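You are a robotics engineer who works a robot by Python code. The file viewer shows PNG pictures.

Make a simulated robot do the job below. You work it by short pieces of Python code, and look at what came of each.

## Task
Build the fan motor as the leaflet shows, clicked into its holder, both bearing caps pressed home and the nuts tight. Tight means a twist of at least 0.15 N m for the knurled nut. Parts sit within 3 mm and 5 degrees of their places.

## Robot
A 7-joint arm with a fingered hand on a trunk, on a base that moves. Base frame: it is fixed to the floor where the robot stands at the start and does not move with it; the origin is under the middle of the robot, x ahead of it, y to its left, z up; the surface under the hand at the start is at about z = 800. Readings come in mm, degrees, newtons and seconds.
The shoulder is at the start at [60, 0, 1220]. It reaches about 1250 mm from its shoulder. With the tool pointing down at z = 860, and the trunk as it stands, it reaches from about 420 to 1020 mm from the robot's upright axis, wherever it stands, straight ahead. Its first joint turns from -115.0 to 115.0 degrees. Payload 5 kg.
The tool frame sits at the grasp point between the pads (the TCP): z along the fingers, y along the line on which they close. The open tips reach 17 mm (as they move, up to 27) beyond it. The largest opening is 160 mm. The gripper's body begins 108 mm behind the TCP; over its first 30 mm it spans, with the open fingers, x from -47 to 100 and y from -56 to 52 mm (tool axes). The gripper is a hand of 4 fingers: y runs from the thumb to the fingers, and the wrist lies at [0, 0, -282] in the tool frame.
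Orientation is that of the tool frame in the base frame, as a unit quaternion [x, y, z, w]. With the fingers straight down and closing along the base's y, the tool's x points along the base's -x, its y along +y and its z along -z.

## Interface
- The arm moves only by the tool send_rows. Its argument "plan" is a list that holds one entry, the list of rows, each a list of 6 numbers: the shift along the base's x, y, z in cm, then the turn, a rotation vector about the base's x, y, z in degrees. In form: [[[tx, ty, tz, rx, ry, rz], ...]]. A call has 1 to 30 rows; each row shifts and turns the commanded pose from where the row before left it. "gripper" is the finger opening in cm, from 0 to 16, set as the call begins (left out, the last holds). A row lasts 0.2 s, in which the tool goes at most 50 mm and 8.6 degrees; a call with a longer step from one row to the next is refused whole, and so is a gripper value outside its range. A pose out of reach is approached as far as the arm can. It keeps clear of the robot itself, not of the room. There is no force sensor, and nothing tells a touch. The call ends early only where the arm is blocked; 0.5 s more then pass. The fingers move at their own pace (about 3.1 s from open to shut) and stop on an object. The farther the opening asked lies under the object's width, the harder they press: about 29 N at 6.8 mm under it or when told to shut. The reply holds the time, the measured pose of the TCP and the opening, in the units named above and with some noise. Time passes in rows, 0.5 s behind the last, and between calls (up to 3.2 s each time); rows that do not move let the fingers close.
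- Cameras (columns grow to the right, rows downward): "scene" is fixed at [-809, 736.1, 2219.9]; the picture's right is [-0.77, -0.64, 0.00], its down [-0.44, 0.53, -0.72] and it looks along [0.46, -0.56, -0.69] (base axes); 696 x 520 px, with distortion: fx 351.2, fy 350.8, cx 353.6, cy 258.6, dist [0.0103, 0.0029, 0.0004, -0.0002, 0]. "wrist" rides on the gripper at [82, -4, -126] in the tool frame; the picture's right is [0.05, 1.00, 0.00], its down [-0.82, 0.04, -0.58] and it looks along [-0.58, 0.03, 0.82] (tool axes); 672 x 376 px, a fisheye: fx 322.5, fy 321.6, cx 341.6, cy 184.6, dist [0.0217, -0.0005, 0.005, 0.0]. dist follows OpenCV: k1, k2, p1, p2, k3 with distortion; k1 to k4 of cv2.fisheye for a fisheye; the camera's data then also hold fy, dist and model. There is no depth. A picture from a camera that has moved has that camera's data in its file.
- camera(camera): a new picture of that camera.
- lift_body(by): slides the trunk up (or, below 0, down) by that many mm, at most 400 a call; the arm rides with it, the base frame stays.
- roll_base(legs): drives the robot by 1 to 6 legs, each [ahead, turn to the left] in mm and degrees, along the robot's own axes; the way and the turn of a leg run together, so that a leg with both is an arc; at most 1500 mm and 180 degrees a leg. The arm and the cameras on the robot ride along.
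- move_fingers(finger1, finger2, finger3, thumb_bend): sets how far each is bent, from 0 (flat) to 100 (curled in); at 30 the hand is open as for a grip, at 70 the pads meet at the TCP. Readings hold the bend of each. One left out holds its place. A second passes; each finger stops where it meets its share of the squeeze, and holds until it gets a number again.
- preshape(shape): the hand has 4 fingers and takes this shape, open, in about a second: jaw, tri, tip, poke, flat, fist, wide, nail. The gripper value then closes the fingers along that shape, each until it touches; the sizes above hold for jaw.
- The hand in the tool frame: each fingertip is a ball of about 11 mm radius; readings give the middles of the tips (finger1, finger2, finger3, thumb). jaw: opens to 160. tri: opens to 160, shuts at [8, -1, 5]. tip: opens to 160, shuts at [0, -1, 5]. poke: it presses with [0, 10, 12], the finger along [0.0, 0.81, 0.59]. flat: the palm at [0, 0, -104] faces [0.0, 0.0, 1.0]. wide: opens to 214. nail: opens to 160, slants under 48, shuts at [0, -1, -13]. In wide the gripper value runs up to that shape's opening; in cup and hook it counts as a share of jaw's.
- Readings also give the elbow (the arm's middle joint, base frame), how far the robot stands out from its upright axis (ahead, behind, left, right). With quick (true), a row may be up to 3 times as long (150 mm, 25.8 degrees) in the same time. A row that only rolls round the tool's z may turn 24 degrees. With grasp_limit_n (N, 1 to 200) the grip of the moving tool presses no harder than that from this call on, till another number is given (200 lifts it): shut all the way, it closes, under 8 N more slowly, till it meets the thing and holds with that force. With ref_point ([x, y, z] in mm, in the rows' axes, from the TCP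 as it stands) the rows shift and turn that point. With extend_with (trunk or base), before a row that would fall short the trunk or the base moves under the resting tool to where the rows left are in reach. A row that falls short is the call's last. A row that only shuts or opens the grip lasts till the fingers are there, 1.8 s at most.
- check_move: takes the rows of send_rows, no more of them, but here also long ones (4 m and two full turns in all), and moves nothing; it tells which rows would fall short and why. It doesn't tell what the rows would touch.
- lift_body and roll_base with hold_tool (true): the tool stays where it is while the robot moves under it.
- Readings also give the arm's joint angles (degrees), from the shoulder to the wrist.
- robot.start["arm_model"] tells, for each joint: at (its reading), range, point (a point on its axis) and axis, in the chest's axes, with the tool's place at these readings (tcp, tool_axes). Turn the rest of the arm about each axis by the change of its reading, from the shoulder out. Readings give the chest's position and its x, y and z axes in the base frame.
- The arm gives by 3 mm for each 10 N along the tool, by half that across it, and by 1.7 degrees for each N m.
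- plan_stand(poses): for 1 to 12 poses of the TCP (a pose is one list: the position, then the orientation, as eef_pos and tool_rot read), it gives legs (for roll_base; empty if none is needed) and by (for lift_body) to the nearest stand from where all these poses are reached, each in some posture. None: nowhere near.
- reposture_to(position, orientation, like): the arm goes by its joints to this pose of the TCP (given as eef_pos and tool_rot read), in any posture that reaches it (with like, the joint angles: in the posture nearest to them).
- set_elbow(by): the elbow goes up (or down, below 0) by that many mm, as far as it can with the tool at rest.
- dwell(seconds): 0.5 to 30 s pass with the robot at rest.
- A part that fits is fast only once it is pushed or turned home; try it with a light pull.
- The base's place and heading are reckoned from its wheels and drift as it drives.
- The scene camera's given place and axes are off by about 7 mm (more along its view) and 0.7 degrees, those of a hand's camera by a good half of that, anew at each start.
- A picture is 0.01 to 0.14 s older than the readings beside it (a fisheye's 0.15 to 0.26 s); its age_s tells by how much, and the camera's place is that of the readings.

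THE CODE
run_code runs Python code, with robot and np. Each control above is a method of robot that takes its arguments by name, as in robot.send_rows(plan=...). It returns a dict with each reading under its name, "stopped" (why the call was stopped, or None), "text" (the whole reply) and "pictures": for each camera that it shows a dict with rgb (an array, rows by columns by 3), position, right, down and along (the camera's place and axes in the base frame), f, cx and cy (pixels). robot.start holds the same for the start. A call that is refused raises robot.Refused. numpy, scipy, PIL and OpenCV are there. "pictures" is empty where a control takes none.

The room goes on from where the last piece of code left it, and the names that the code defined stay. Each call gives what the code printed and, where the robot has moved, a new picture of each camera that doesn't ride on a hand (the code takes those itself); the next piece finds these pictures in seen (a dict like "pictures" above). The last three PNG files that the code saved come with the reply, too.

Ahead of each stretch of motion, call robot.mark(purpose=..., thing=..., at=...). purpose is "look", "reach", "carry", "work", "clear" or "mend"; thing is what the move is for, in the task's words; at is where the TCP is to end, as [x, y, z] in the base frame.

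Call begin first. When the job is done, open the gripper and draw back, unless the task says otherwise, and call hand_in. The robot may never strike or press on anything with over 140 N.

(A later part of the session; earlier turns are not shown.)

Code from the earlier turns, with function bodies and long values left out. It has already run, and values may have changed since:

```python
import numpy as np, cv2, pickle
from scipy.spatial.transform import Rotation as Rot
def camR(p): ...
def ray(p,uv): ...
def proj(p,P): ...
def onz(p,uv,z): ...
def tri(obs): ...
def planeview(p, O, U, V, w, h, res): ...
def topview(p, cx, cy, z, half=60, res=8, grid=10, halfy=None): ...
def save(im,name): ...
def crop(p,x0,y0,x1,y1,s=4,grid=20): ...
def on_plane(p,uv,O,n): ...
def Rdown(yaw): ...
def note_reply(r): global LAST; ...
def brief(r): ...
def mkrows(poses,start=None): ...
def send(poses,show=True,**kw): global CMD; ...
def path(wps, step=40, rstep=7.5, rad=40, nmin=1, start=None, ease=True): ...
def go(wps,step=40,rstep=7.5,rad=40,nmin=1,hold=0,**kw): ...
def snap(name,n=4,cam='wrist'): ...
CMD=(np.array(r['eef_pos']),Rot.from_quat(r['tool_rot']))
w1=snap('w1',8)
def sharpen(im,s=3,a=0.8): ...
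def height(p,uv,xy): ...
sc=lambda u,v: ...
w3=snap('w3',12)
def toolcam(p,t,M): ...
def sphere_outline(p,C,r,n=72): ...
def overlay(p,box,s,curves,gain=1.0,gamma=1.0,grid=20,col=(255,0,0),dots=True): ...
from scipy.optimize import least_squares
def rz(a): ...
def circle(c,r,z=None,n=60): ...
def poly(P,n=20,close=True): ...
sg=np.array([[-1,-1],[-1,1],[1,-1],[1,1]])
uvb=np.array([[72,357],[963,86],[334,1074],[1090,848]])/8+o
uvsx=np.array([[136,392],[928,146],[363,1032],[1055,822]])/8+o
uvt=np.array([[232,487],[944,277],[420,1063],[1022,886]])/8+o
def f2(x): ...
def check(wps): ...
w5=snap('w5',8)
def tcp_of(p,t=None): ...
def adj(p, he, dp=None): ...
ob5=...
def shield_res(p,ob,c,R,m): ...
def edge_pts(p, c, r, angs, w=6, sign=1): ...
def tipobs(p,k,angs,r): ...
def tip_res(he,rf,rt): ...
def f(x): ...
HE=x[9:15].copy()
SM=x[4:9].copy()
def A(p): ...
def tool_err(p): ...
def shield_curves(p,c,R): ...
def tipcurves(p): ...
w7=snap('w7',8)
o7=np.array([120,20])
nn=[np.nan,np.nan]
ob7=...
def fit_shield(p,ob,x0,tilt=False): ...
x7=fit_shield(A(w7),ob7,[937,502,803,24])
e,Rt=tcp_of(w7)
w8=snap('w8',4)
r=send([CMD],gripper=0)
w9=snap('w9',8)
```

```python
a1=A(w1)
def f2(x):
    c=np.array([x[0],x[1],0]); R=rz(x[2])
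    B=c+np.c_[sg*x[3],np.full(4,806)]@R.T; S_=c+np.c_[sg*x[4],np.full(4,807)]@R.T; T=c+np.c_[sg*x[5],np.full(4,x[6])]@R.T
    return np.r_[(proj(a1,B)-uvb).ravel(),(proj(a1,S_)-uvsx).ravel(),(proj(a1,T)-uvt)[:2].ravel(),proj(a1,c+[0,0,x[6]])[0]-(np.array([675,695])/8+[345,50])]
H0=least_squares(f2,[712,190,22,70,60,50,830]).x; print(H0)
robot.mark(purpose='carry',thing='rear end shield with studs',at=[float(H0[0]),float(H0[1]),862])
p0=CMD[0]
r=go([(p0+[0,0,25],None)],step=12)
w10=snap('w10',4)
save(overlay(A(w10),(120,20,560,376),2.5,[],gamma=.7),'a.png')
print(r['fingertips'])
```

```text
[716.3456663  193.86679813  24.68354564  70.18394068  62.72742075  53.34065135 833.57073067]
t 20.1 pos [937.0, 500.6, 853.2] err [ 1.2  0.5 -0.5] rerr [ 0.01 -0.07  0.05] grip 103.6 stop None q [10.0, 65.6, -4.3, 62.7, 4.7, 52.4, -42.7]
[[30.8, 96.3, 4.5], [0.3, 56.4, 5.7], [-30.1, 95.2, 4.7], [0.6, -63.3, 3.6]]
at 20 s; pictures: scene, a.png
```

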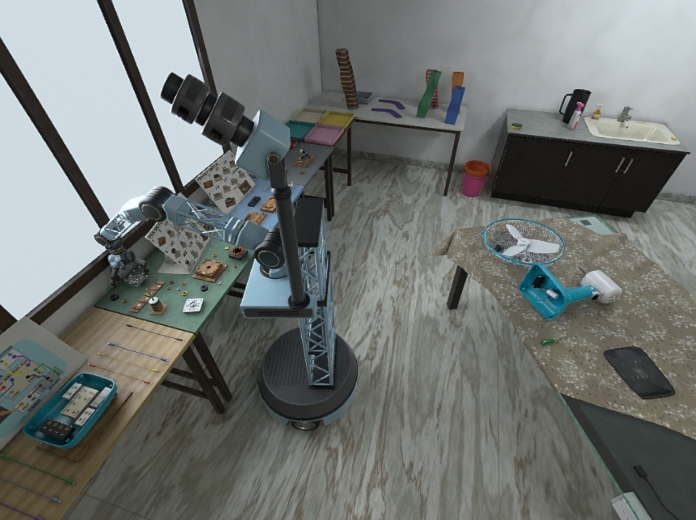

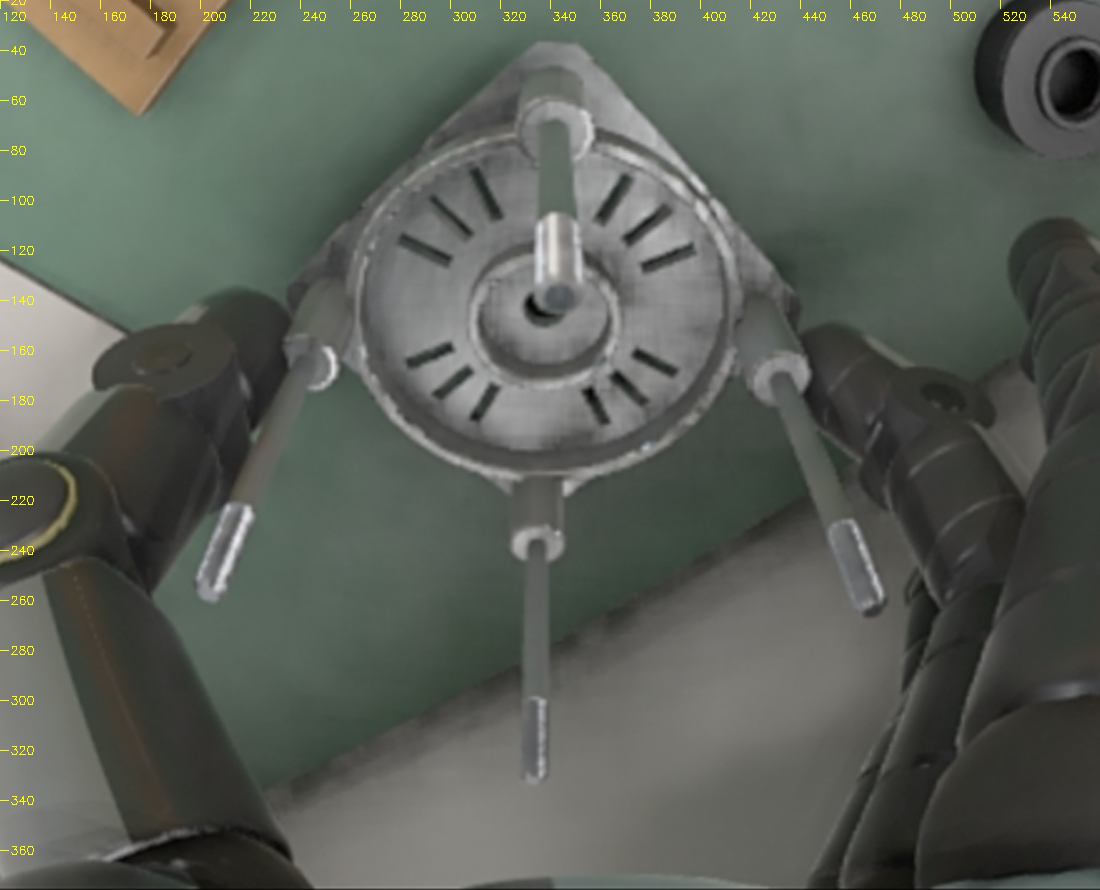

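```python
r=robot.dwell(seconds=1.5); note_reply(r); print(r['text'])
w11=snap('w11',4)
save(overlay(A(w11),(120,20,600,376),2.5,[],gamma=.7),'a.png')
```

```text
t: 21.6
eef_pos: [937.0, 500.5, 852.8]
tool_rot: [0.183, 0.983, -0.005, -0.002]
grip_width: 103.5
shape: tip
bend: [27.0, 47.0, 27.0, 42.0]
fingertips: [[29.9, 94.5, 4.4], [0.3, 56.4, 5.7], [-30.1, 95.2, 4.7], [0.6, -63.3, 3.6]]
joint angles: [10.0, 65.6, -4.3, 62.7, 4.7, 52.4, -42.7]
elbow: [591.4, 329.6, 1389.2]
trunk travel left (down, up): [-575.0, 415.0]
robot x, y, heading: [139.4, 44.9, 40.5]
stands out: [1013.0, 310.0, 350.0, 350.0]
chest position: [138.9, 49.2, 1219.0]
chest axes: [[0.7554, 0.6553, -0.0002], [-0.6553, 0.7554, 0.0], [0.0002, 0.0001, 1.0]]
at 22 s; pictures: scene, a.png
```

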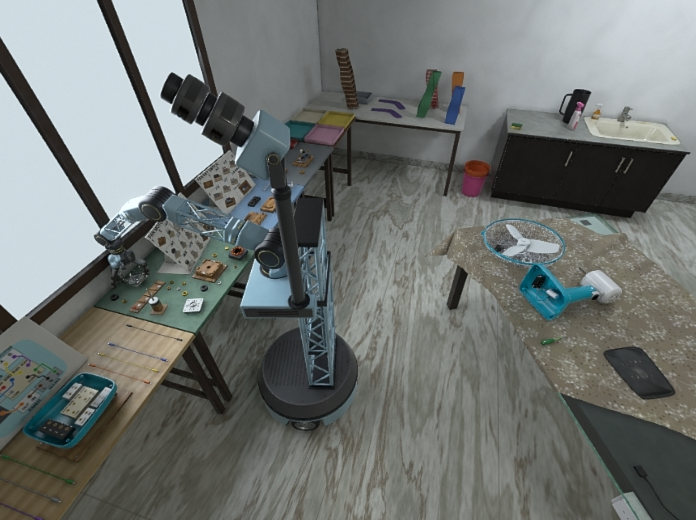

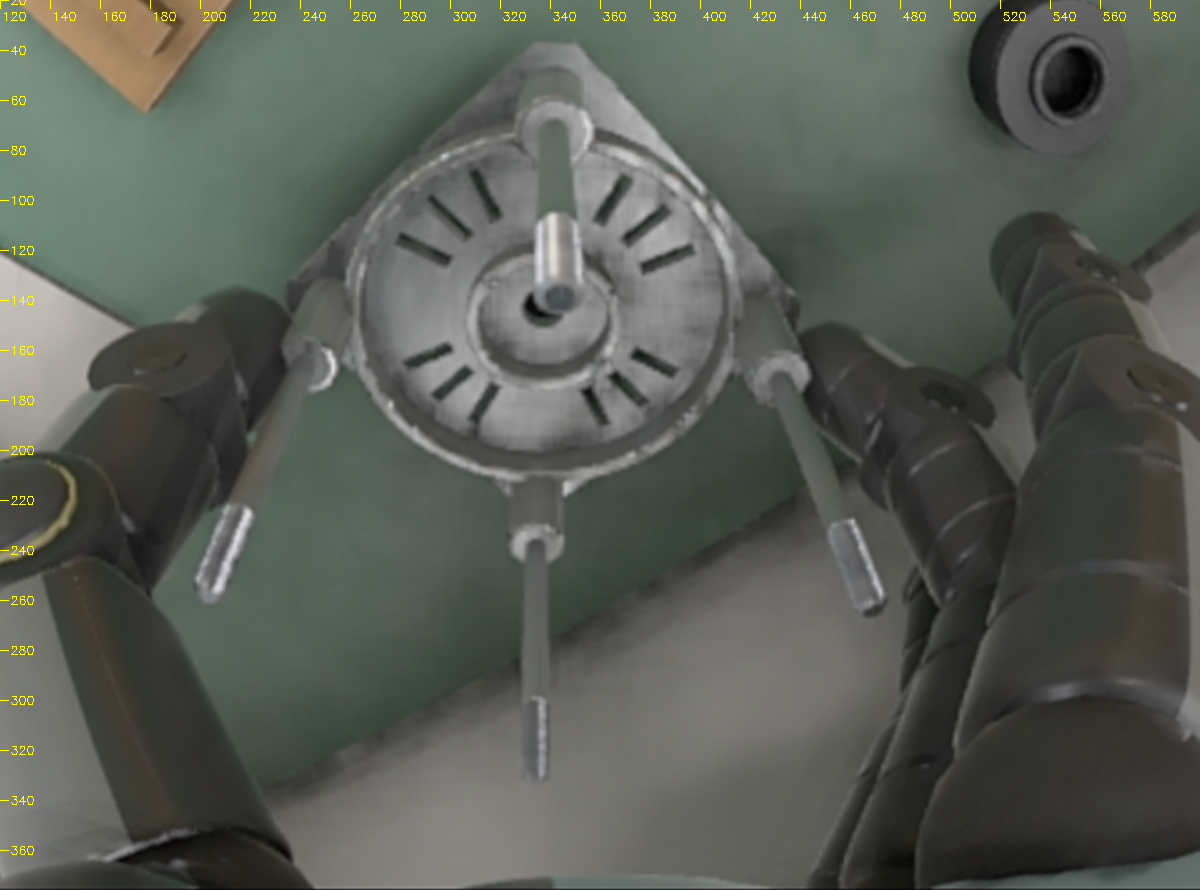

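```python
Rh=Rdown(H0[2]-45)
Ph=np.array([H0[0],H0[1],862.5])-Rh.apply([0,-3,0])
wps=[([915,492,895],None),([790,430,905],Rh),([720,300,905],None),(Ph+[0,0,38],None),(Ph+[0,0,25],None)]
t=check(wps); assert 'every row is in reach' in t
r=go(wps,rad=60,step=35,hold=2)
w12=snap('w12',8); print(tool_err(w12))
save(overlay(A(w12),(170,0,510,300),4,[],gamma=.9),'a.png')
```

```text
every row is in reach
fingertips at the last pose, as now bent (base frame): [[722.0, 297.0, 882.0], [737.0, 250.0, 881.0], [779.0, 277.0, 882.0], [696.0, 139.0, 883.0]]
t 25.0 pos [716.9, 197.2, 887.1] err [-0.5  0.5 -0.4] rerr [-0.21  0.15  0.17] grip 103.5 stop None q [27.8, 38.2, -1.7, 121.2, 2.2, 20.7, -60.2]
(array([-0.639734  ,  1.10226956,  0.08271059]), array([-0.36289698, -0.01739561,  0.29551028]))
at 25 s; pictures: scene, a.png
```

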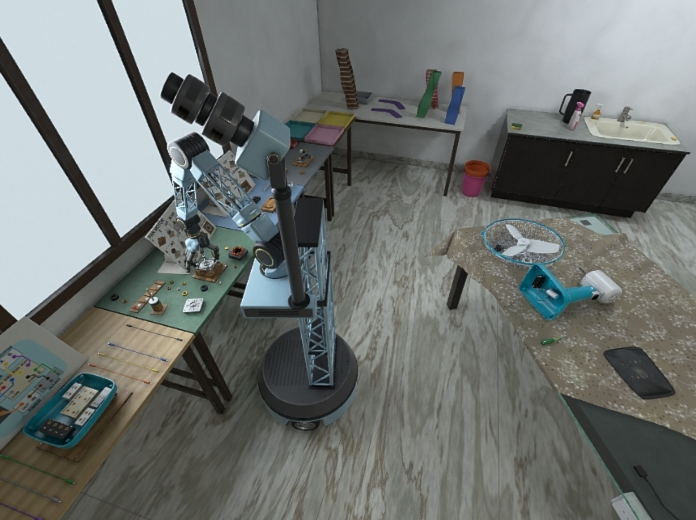

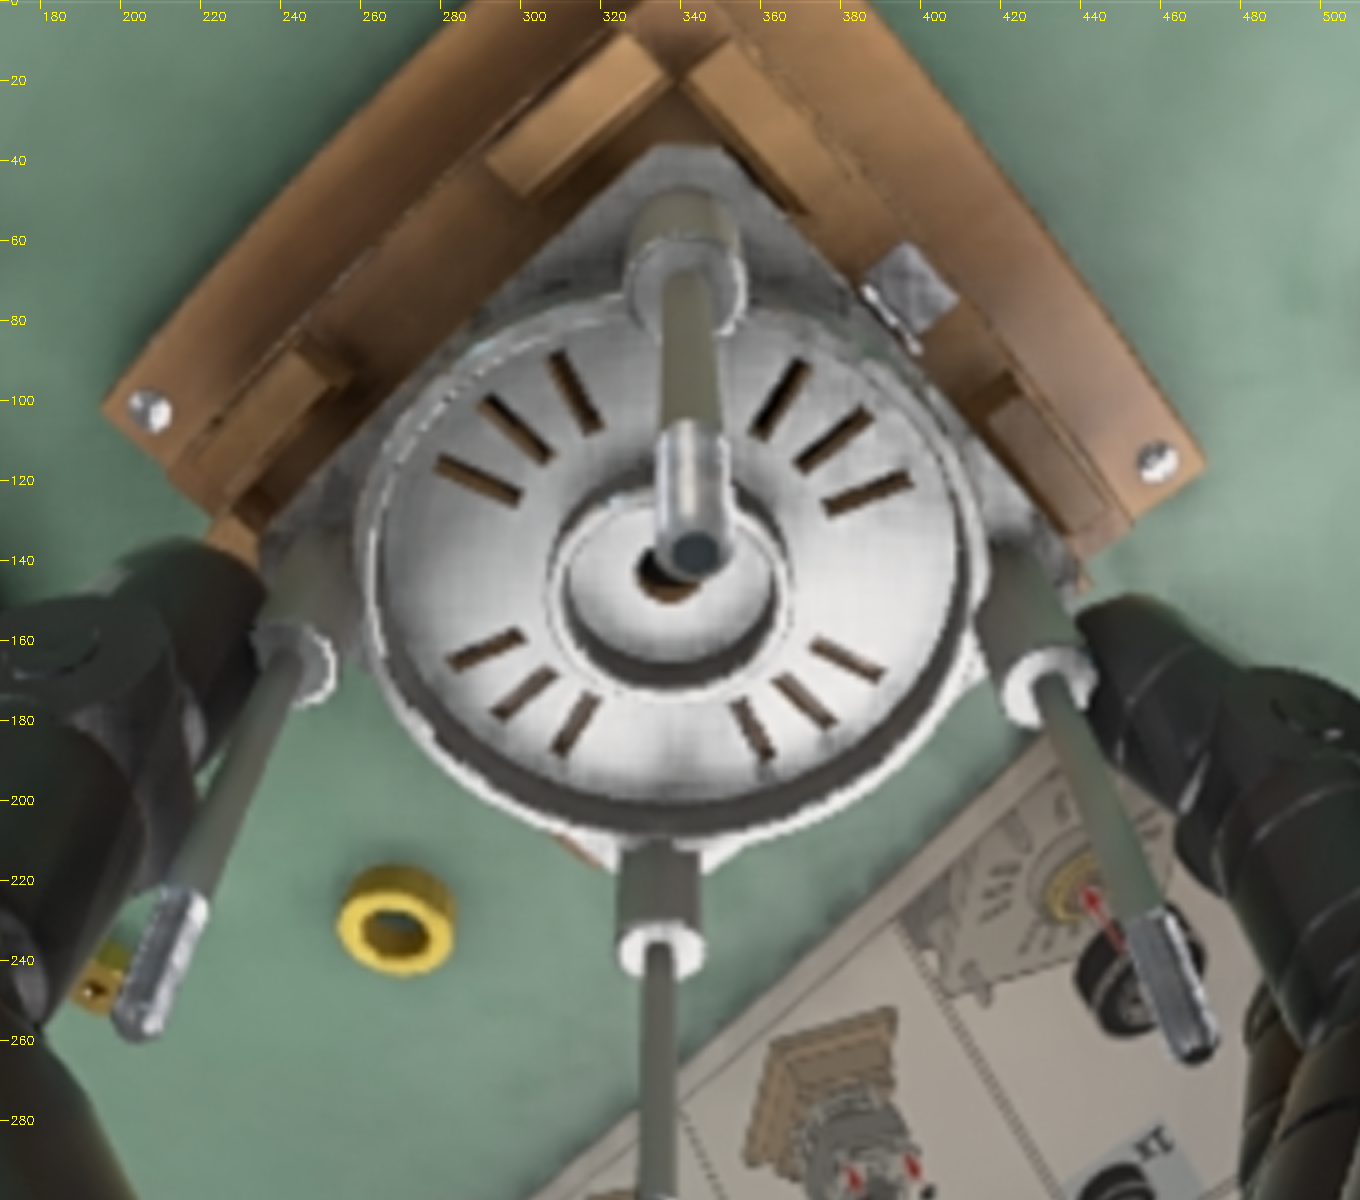

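```python
o12=np.array([170,0]); o1=np.array([345,50]); c12=lambda *a:np.array(a,float)/4+o12; c1=lambda *a:np.array(a,float)/8+o1
ob12=dict(post=c12([292,662],[685,289],[660,950],[1047,687]),tip=c12([138,1020],[695,552],nn,[1194,1050]),c=np.array(nn),
  so=c12([484,399],[868,412],[500,715],[829,722]),si=c12([550,460],[801,466],[550,674],[782,681]))
a12=A(w12)
xs=fit_shield(a12,ob12,[716,194,861,24],tilt=True)
def hres(p,x,pts):
    c=np.array([x[0],x[1],0]); R=rz(x[2]); ab,as_,at,zt,do,e1,e2,zb,di,zi,zbase=x[3:14]
    M={'b--':[-ab,-ab,zbase],'b-+':[-ab,ab,zbase],'b+-':[ab,-ab,zbase],'b++':[ab,ab,zbase],
       's--':[-as_,-as_,zbase+1],'s-+':[-as_,as_,zbase+1],'s+-':[as_,-as_,zbase+1],'s++':[as_,as_,zbase+1],
       't--':[-at,-at,zt],'t-+':[-at,at,zt],'t++':[at,at,zt],'c':[0,0,zt],
       'xo2':[-do,e2,zb],'xo1':[-do,e1,zb],'xo-1':[-do,-e1,zb],'xo-2':[-do,-e2,zb],'xi2':[-di,e2,zi],'xi1':[-di,e1,zi],
       'yo-2':[-e2,do,zb],'yo-1':[-e1,do,zb],'yo1':[e1,do,zb],'yo2':[e2,do,zb],'yi-2':[-e2,di,zi],
       'Xo2':[do,e2,zb],'Xo1':[do,e1,zb],'Xo-1':[do,-e1,zb],'Xo-2':[do,-e2,zb],'Xi1':[di,e1,zt],'Xi-1':[di,-e1,zt]}
    return np.concatenate([proj(p,c+R@np.array(M[k]))[0]-v for k,v in pts.items()])
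h12={'b--':c12(102,408),'b++':c12(1207,466),'s--':c12(149,410),'s++':c12(1157,461),'t--':c12(165,465),'t++':c12(1135,522),'xo2':c12(629,31),'xo1':c12(486,162),'xo-1':c12(293,349),'xo-2':c12(199,462),'xi2':c12(669,75),'xi1':c12(524,197),'yo-2':c12(724,38),'yo1':c12(1012,393),'yo2':c12(1108,517),'yi-2':c12(683,77)}
h1={'b--':uvb[0],'b-+':uvb[1],'b+-':uvb[2],'b++':uvb[3],'s--':uvsx[0],'s-+':uvsx[1],'s+-':uvsx[2],'s++':uvsx[3],'t--':uvt[0],'t-+':uvt[1],'c':c1(675,695),'xo2':c1(900,326),'xo1':c1(742,370),'xo-1':c1(478,452),'xo-2':c1(318,500),'Xo2':c1(1006,920),'Xo1':c1(866,966),'Xo-1':c1(640,1030),'Xo-2':c1(497,1075),'Xi1':c1(846,900),'Xi-1':c1(613,960)}
def f(x):
    return np.r_[hres(a12,x,h12)/.5,hres(adj(w1,HE,x[14:20]),x,h1)/.5,x[14:17]/1.5,x[17:20]/.3,(x[13]-806)/2]
so=least_squares(f,np.r_[716,194,24.6,70,62,53,833,50,20,42,842,42,838,806,np.zeros(6)]); xh=so.x
print(xh.round(2)); print(np.sqrt(np.diag(np.linalg.inv(so.jac.T@so.jac))).round(2)); print(so.fun.round(1))
```

```text
[715.47 196.14 861.66  25.77  -0.66  -0.38] 1.0 0.42
[713.16 193.32  24.53  69.7   62.52  53.49 836.56  51.39  18.89  43.13 846.47  44.47 846.6  809.35  -1.37   0.03   1.68   0.03   0.17  -0.07]
[0.47 0.19 0.07 0.43 0.39 0.35 1.13 0.32 0.18 0.28 1.05 0.31 1.59 1.22 1.06 1.17 1.18 0.16 0.15 0.12]
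[-0.8 -1.2 -0.5  0.3  0.6 -1.3 -0.3  0.9  0.5  2.2 -0.9  0.1  0.1  1.5  1.1 -0.4  1.6  1.  -2.8 -0.1 -1.1 -0.4  0.7  1.   0.2  0.8  2.3 -0.9 -0.8 -2.7 -0.4
 -1.   0.7  0.2  0.2 -0.1  0.2  0.4 -0.  -0.4  0.1 -1.2  0.8 -0.5  0.3  0.8 -1.3  1.3 -0.5  0.2  0.6 -1.9 -0.2 -0.4  1.1 -0.1 -0.3  0.9  0.7  0.2 -1.2  1.4
  0.4 -0.2 -0.2 -0.7 -0.2  0.4 -1.   0.1 -1.3 -1.3  1.   0.7 -0.9  0.   1.1  0.1  0.6 -0.2  1.7]
at 25 s; pictures: none, as the robot has not moved
```

```python
def moved(src,dst,dR):
    # command pose that takes the held point src to dst with the turn dR (about that point)
    return (np.array(dst)+dR.apply(CMD[0]-np.array(src)),dR*CMD[1])
dR=Rot.from_rotvec([-xs[4],-xs[5],xh[2]-xs[3]],degrees=True)
r=go([moved(xs[:3],[xh[0],xh[1],xh[6]+3+12],dR)],step=6,hold=2)
w13=snap('w13',8); print(tool_err(w13))
def holder_curves(p,x):
    c=np.array([x[0],x[1],0]); R=rz(x[2]); ab,as_,at,zt,do,e1,e2,zb,di,zi,zbase=x[3:14]; cs=[]
    sq=lambda a,z:poly([[-a,-a,z],[-a,a,z],[a,a,z],[a,-a,z]],40)
    cs.append(sq(ab,zbase))
    for k in range(4):
        for s_ in(1,-1): cs.append(poly([[do,s_*e1,zb],[do,s_*e2,zb],[di,s_*e2,zb],[di,s_*e1,zb]],6)@rz(90*k).T)
    return [proj(p,c+q@R.T) for q in cs]
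save(overlay(A(w13),(170,0,510,300),4,holder_curves(A(w13),xh),gamma=.9),'a.png')
```

```text
t 26.1 pos [717.1, 192.7, 876.7] err [ 1.8 -0.8 -0.7] rerr [ 0.12  0.06 -0.12] grip 103.5 stop None q [29.6, 39.3, -0.6, 121.3, 3.2, 19.6, -60.6]
(array([ 0.50141479, -0.53391546, -2.67429543]), array([-0.04621827, -0.06914394,  0.01514323]))
at 26 s; pictures: scene, a.png
```

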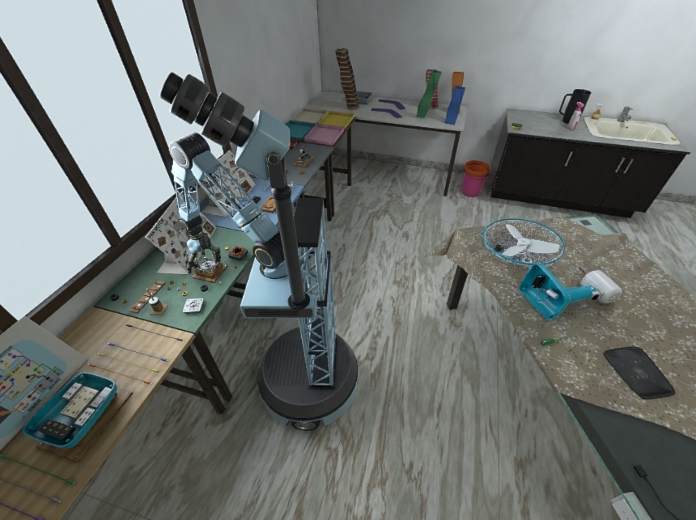

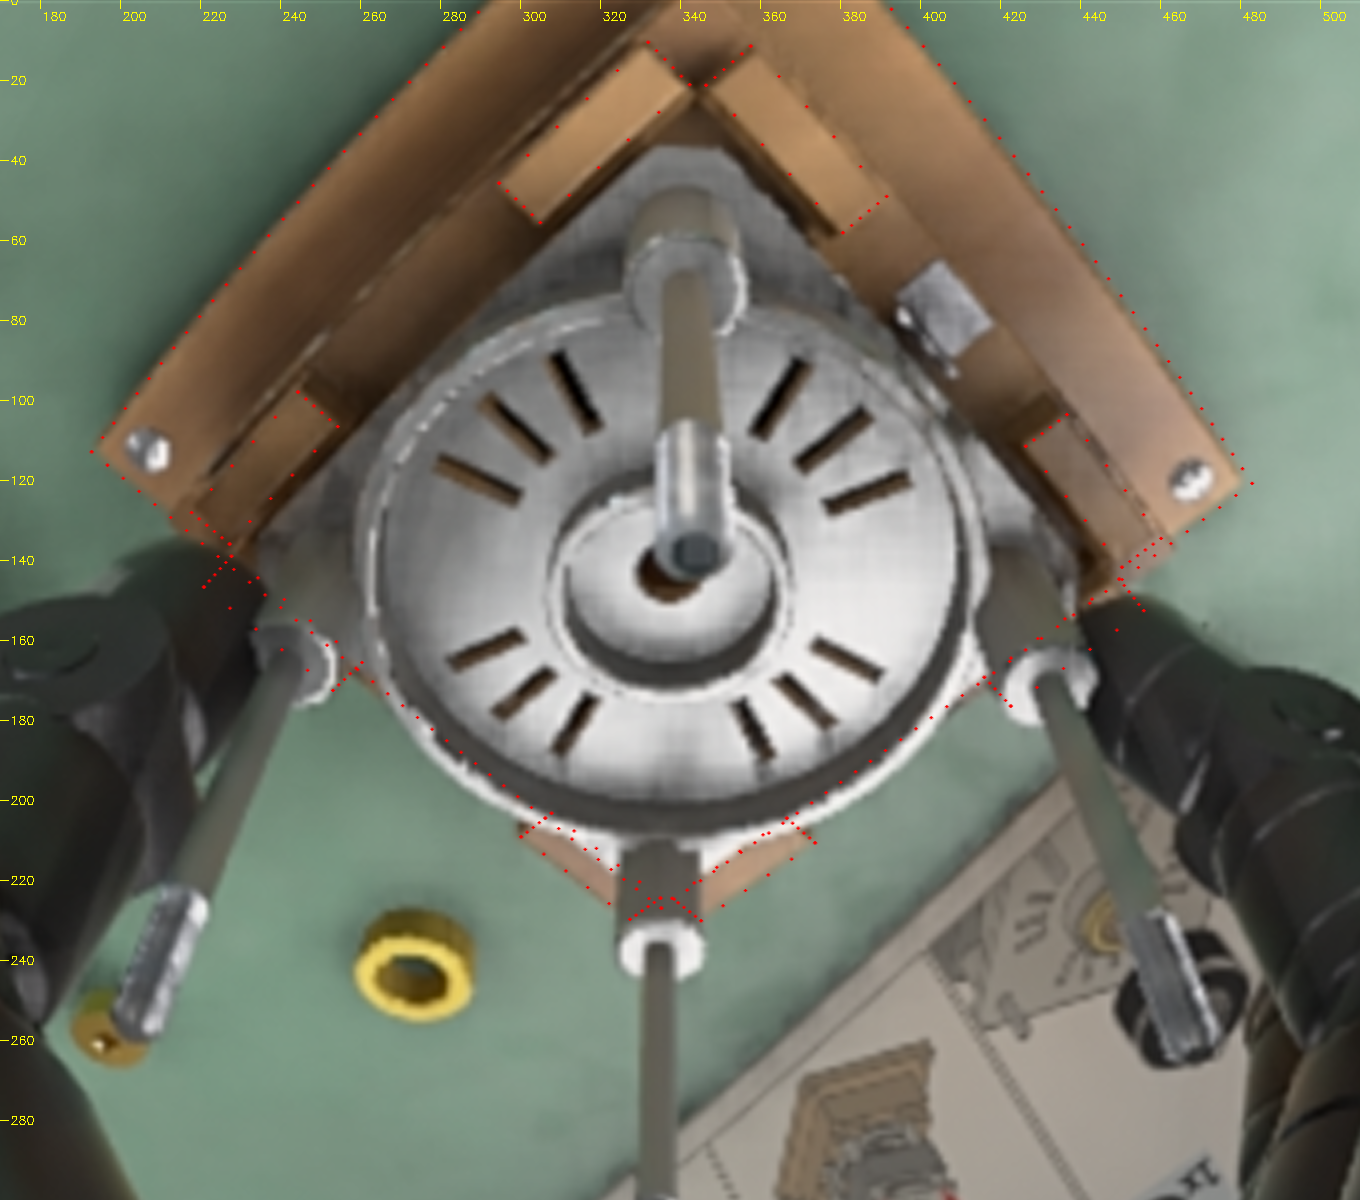

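```python
a13=A(w13)
xs=fit_shield(a13,ob12,[716,194,851,24],tilt=True)
h13={'b--':c12(99,449),'b++':c12(1243,483),'s--':c12(148,450),'s++':c12(1192,480),'t--':c12(166,518),'xo2':c12(645,45),'xo1':c12(499,183),'xo-1':c12(301,390),'xi2':c12(688,87),'xi1':c12(540,223),'yo-2':c12(750,50),'yo-1':c12(886,197),'yo1':c12(1066,415),'yi-2':c12(706,91),'Xo-1':c12(815,838)}
def fit_holder(p,h):
    def f(y):
        x=xh.copy(); x[:3]=y[:3]; x[[6,10,12,13]]+=y[3]; return hres(p,x,h)
    so=least_squares(f,[713,193,24.5,0]); print(so.x.round(2),so.fun.round(1)); return so.x
y=fit_holder(a13,h13)
print('offset shield-holder',xs[:2]-y[:2],'gap',xs[2]-3-(xh[6]+y[3]),'yaw',xs[3]-y[2])
```

```text
[714.29 191.82 848.77  24.25   0.31  -0.05] 1.0 0.42
[713.74 193.04  24.46  -1.94] [-0.8  0.1  0.8 -0.2 -0.1  0.   1.  -0.   0.2 -0.2  0.8  0.2  0.4  0.4  0.1  0.1  0.2  0.2  0.3  0.2 -0.2 -0.1 -0.7  0.3 -1.1 -0.3 -0.2 -0.7 -0.7 -0.1]
offset shield-holder [ 0.55510842 -1.22098866] gap 11.15953520387177 yaw -0.20957754719384525
at 26 s; pictures: none, as the robot has not moved
```

```python
dR=Rot.from_rotvec([-.2,0,.2],degrees=True)
p1,R1=moved(xs[:3],xs[:3]+[-.55,1.2,-2],dR)
r=send([(p1,R1),(p1+[0,0,-3.5],R1),(p1+[0,0,-7],R1),(p1+[0,0,-9.7],R1),(p1+[0,0,-9.7],R1)])
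w14=snap('w14',8); print(tool_err(w14),r['fingertips'])
save(overlay(A(w14),(170,0,510,300),4,[],gamma=.9),'a.png')
```

```text
t 27.4 pos [716.0, 194.7, 868.4] err [ 1.3 -0.1  2.7] rerr [-0.24  0.17  0.27] grip 103.5 stop None q [29.1, 40.3, -0.9, 121.1, 2.9, 19.0, -60.4]
(array([ 0.76359296,  1.7333246 , -0.29823224]), array([-0.15436274, -0.01970089,  0.30390447])) [[29.9, 94.5, 4.4], [0.3, 56.4, 5.7], [-30.1, 95.2, 4.7], [0.6, -63.3, 3.6]]
at 27 s; pictures: scene, a.png
```

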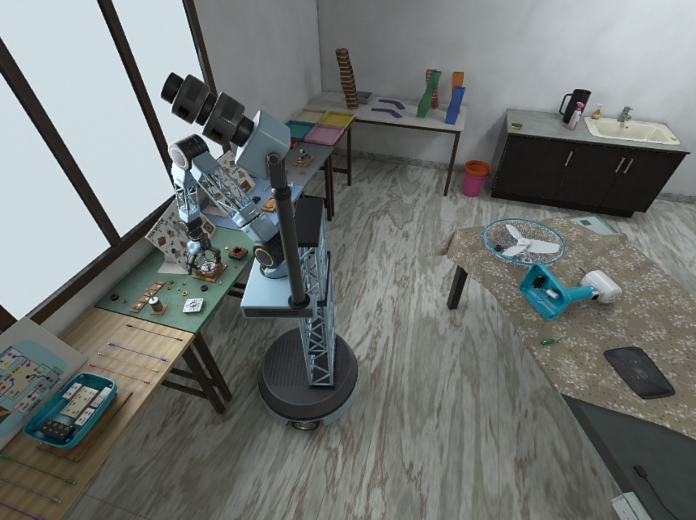

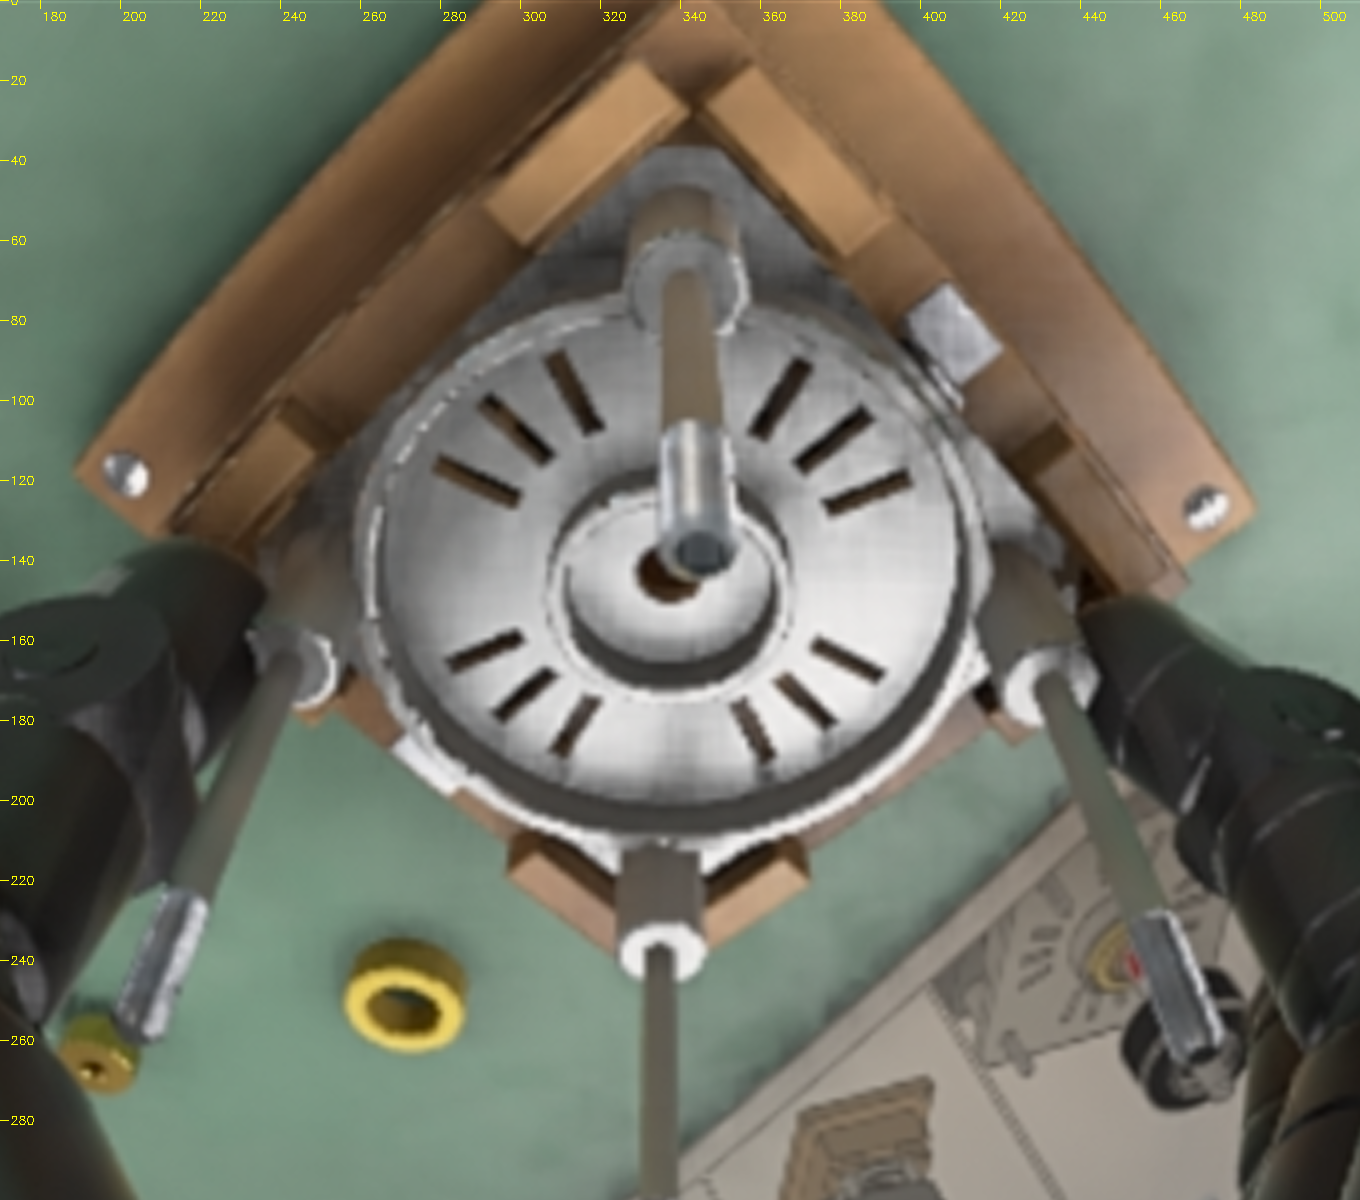

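```python
a14=A(w14)
h14={'b--':c12(75,471),'b++':c12(1257,510),'s--':c12(126,473),'s++':c12(1206,508),'xo2':c12(640,62),'xo1':c12(487,203),'xi2':c12(686,107),'xi1':c12(527,246),'yo-2':c12(753,66),'yo-1':c12(893,218),'yo1':c12(1076,441),'yi-2':c12(706,111),'Xo-1':c12(809,880)}
ob14=dict(ob12); ob14['tip']=c12([140,1022],[703,553],nn,[1198,1052])
xs=fit_shield(a14,ob14,[716,194,851,24],tilt=True); y=fit_holder(a14,h14)
print('offset shield-holder',xs[:2]-y[:2],'gap',xs[2]-3-(xh[6]+y[3]),'yaw',xs[3]-y[2])
save(overlay(w14,(370,50,450,130),12,[],gamma=.8,grid=10),'a.png')
```

```text
[713.88 195.27 839.66  24.62  -0.2    0.12] 1.1 0.47
[714.1  195.4   24.64  -3.  ] [ 0.2 -0.1  0.9  0.4  0.7 -0.3  0.7  0.3  0.7 -0.4  0.2  0.6 -0.1 -0.6  0.8  0.1 -0.9 -0.3 -1.   0.9 -0.8  1.5 -0.8 -1.4  0.2 -0.6]
offset shield-holder [-0.22419225 -0.12755206] gap 3.1000634485699265 yaw -0.02942086788746323
at 27 s; pictures: a.png
```

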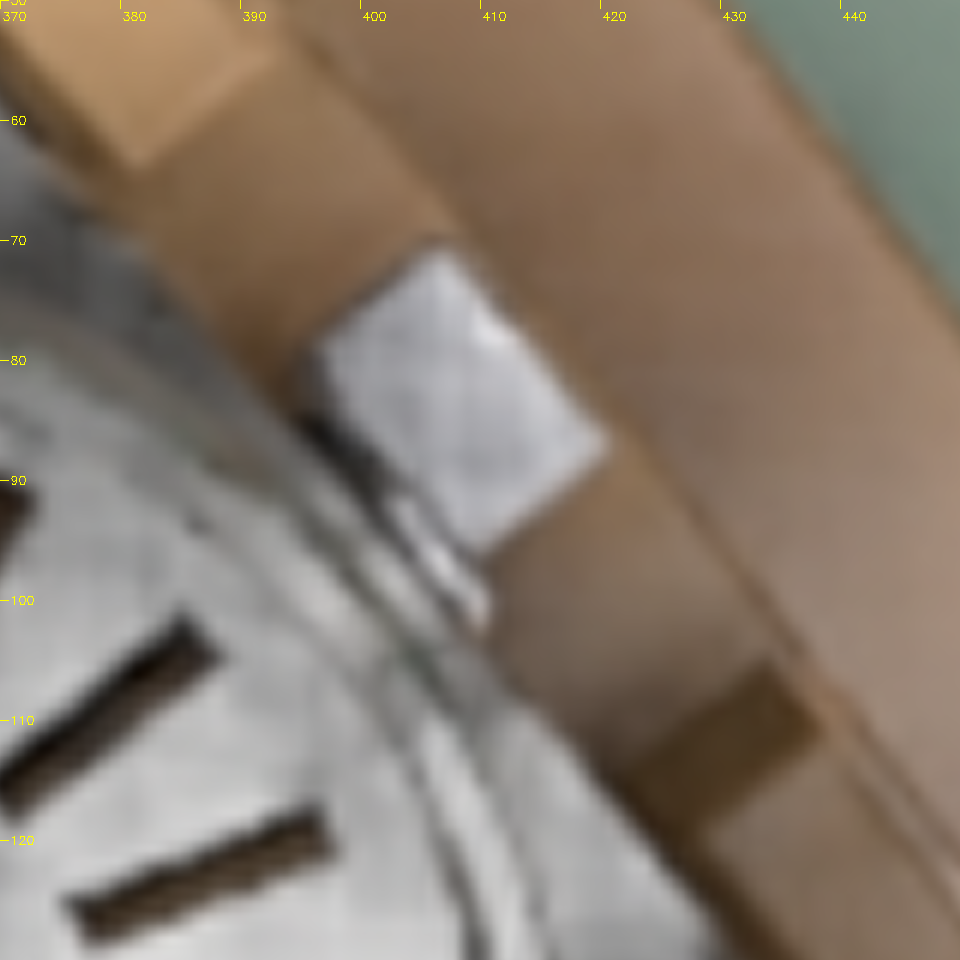

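```python
robot.mark(purpose='work',thing='click the rear end shield into the holder',at=[float(v) for v in CMD[0]+[0,0,-5]])
p1,R1=CMD
r=send([(p1+[0,0,-2.5],R1),(p1+[0,0,-5],R1),(p1+[0,0,-5],R1)])
w15=snap('w15',8); print(tool_err(w15),r['fingertips'])
save(overlay(A(w15),(170,0,510,300),4,[],gamma=.9),'a.png')
```

```text
t 28.1 pos [716.0, 194.8, 868.0] err [ 1.3 -0.   7.3] rerr [-0.26  0.05  0.16] grip 103.6 stop None q [29.0, 40.4, -0.9, 121.0, 2.9, 18.9, -60.4]
(array([0.74130888, 1.77260602, 4.32153628]), array([-0.17411326, -0.10271391,  0.29065196])) [[29.9, 94.5, 4.4], [0.3, 56.4, 5.7], [-30.1, 95.2, 4.7], [0.6, -63.3, 3.6]]
at 28 s; pictures: scene, a.png
```

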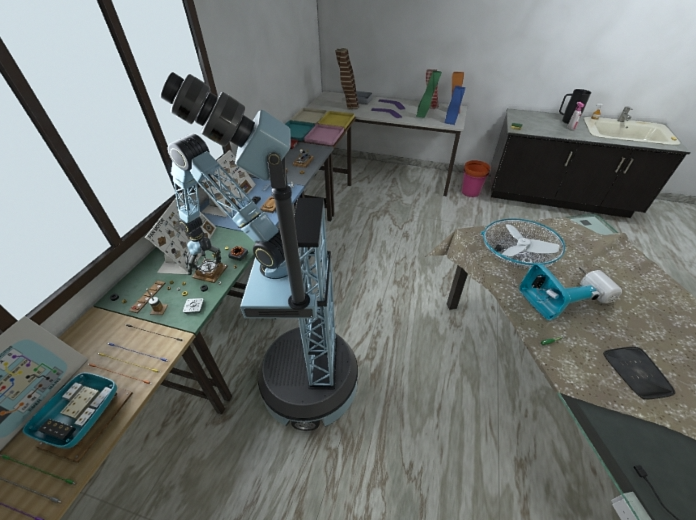

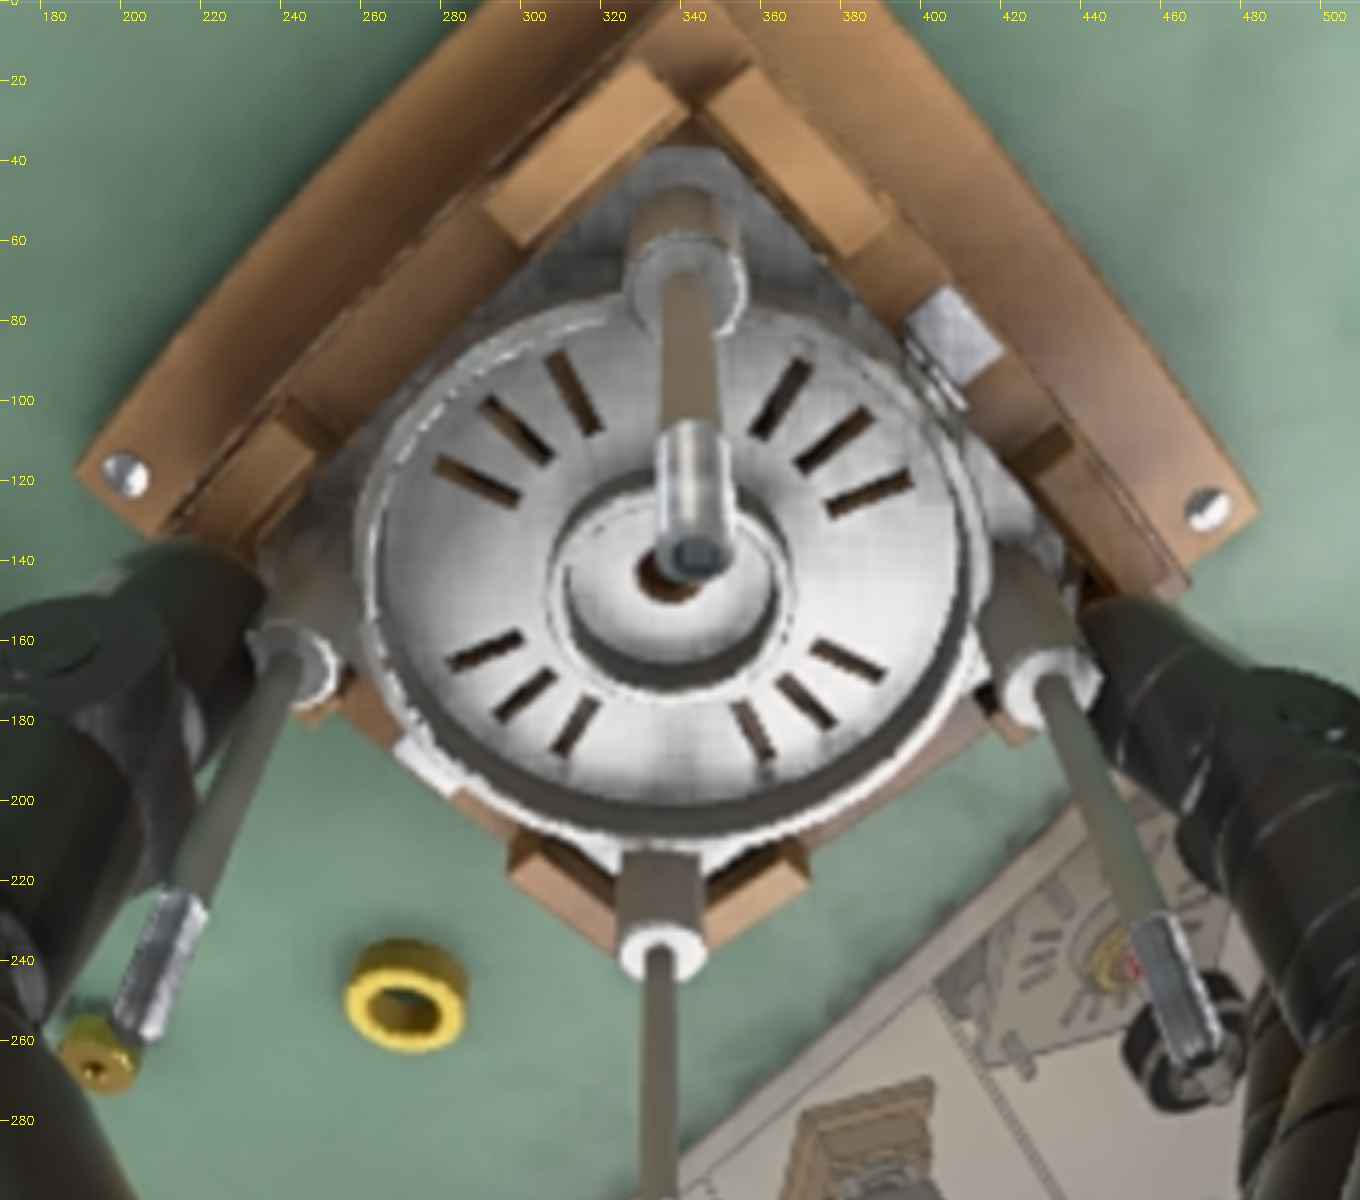

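```python
save(np.hstack([overlay(w15,(405,90,465,160),10,[],gamma=.7,grid=10),overlay(w15,(285,185,365,255),10,[],gamma=.7,grid=10)]),'a.png')
save(np.hstack([overlay(w14,(380,65,430,115),14,[],gamma=.8,grid=10),overlay(w15,(380,65,430,115),14,[],gamma=.8,grid=10)]),'b.png')
```

```text
at 28 s; pictures: a.png, b.png
```

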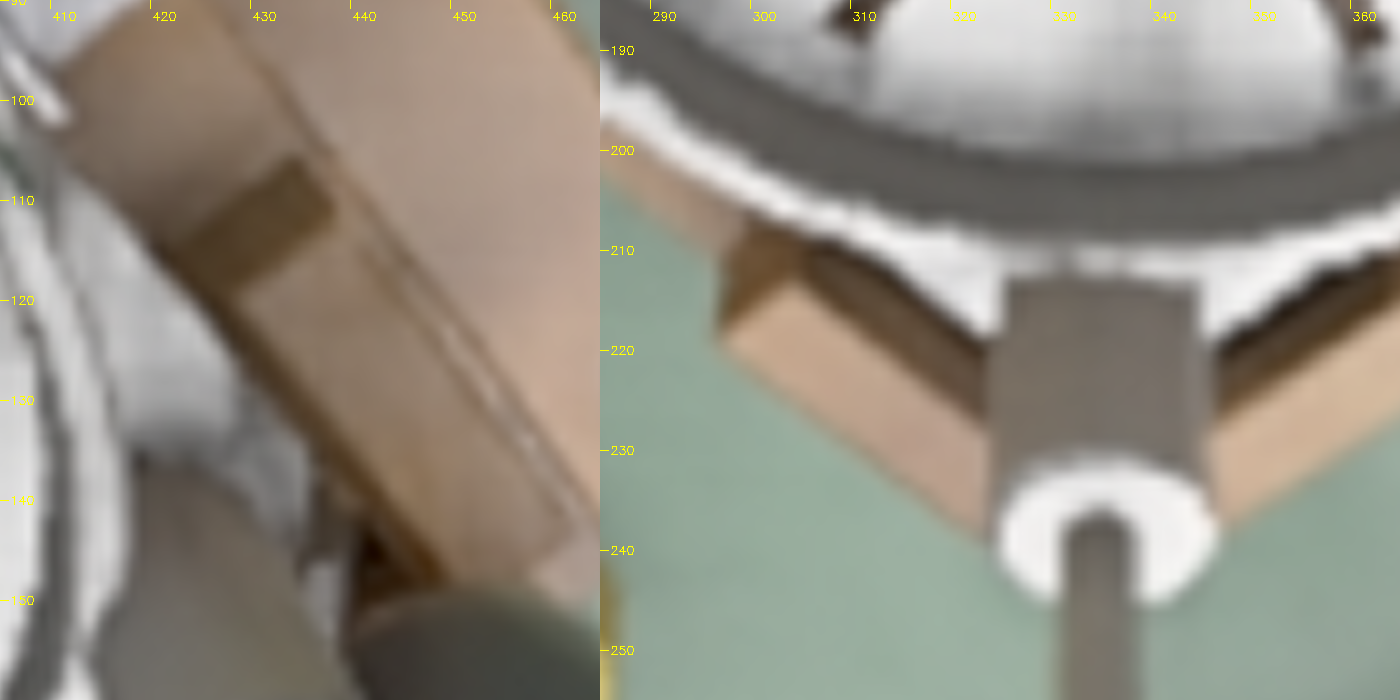

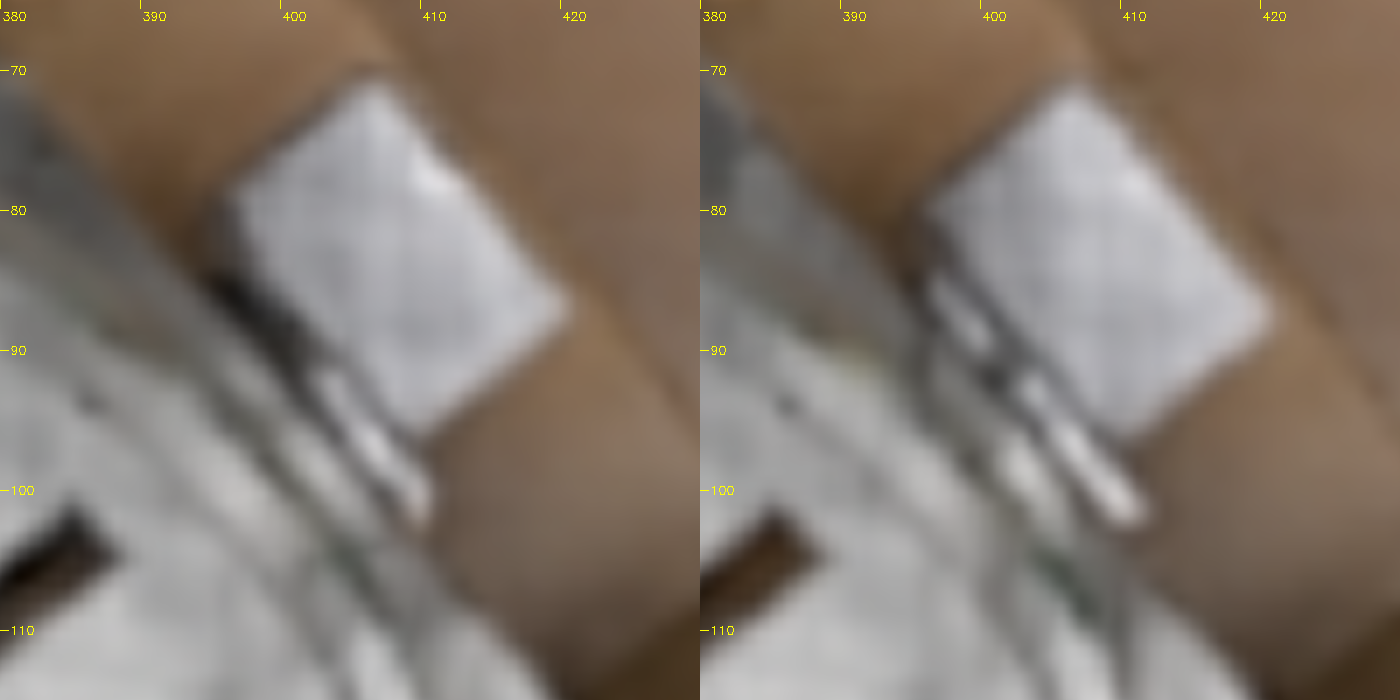

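```python
a15=A(w15)
for t_,b_ in (([438.3,110.8],[435,105.3]),([296.8,218.5],[297.5,211])):
    T=onz(a15,t_,843.5)[0]; print(T,height(a15,b_,T[:2]))
p1,R1=CMD
robot.mark(purpose='work',thing='light pull on the rear end shield',at=[float(v) for v in p1+[0,0,10]])
r=send([(p1+[0,0,4],R1),(p1+[0,0,8],R1),(p1+[0,0,10.3],R1),(p1+[0,0,10.3],R1)])
w16=snap('w16',8); print(tool_err(w16),r['fingertips'])
save(overlay(A(w16),(170,0,510,300),4,[],gamma=.9),'a.png')
```

```text
[709.16475222 250.07112756 843.5       ] [709.07568338 250.28919025 836.31535767]
[753.20839849 155.92861739 843.5       ] [753.07678765 155.694714   836.41066417]
t 29.0 pos [715.6, 196.1, 869.1] err [ 0.9  1.3 -1.9] rerr [-0.13  0.14  0.27] grip 103.7 stop None q [28.5, 40.3, -1.6, 121.1, 4.8, 19.1, -62.2]
(array([ 0.86889503, -0.1005339 , -3.80901206]), array([-0.09687905,  0.04437113,  0.18363452])) [[29.9, 94.5, 4.4], [0.3, 56.4, 5.7], [-30.1, 95.2, 4.7], [0.6, -63.3, 3.6]]
at 29 s; pictures: scene, a.png
```

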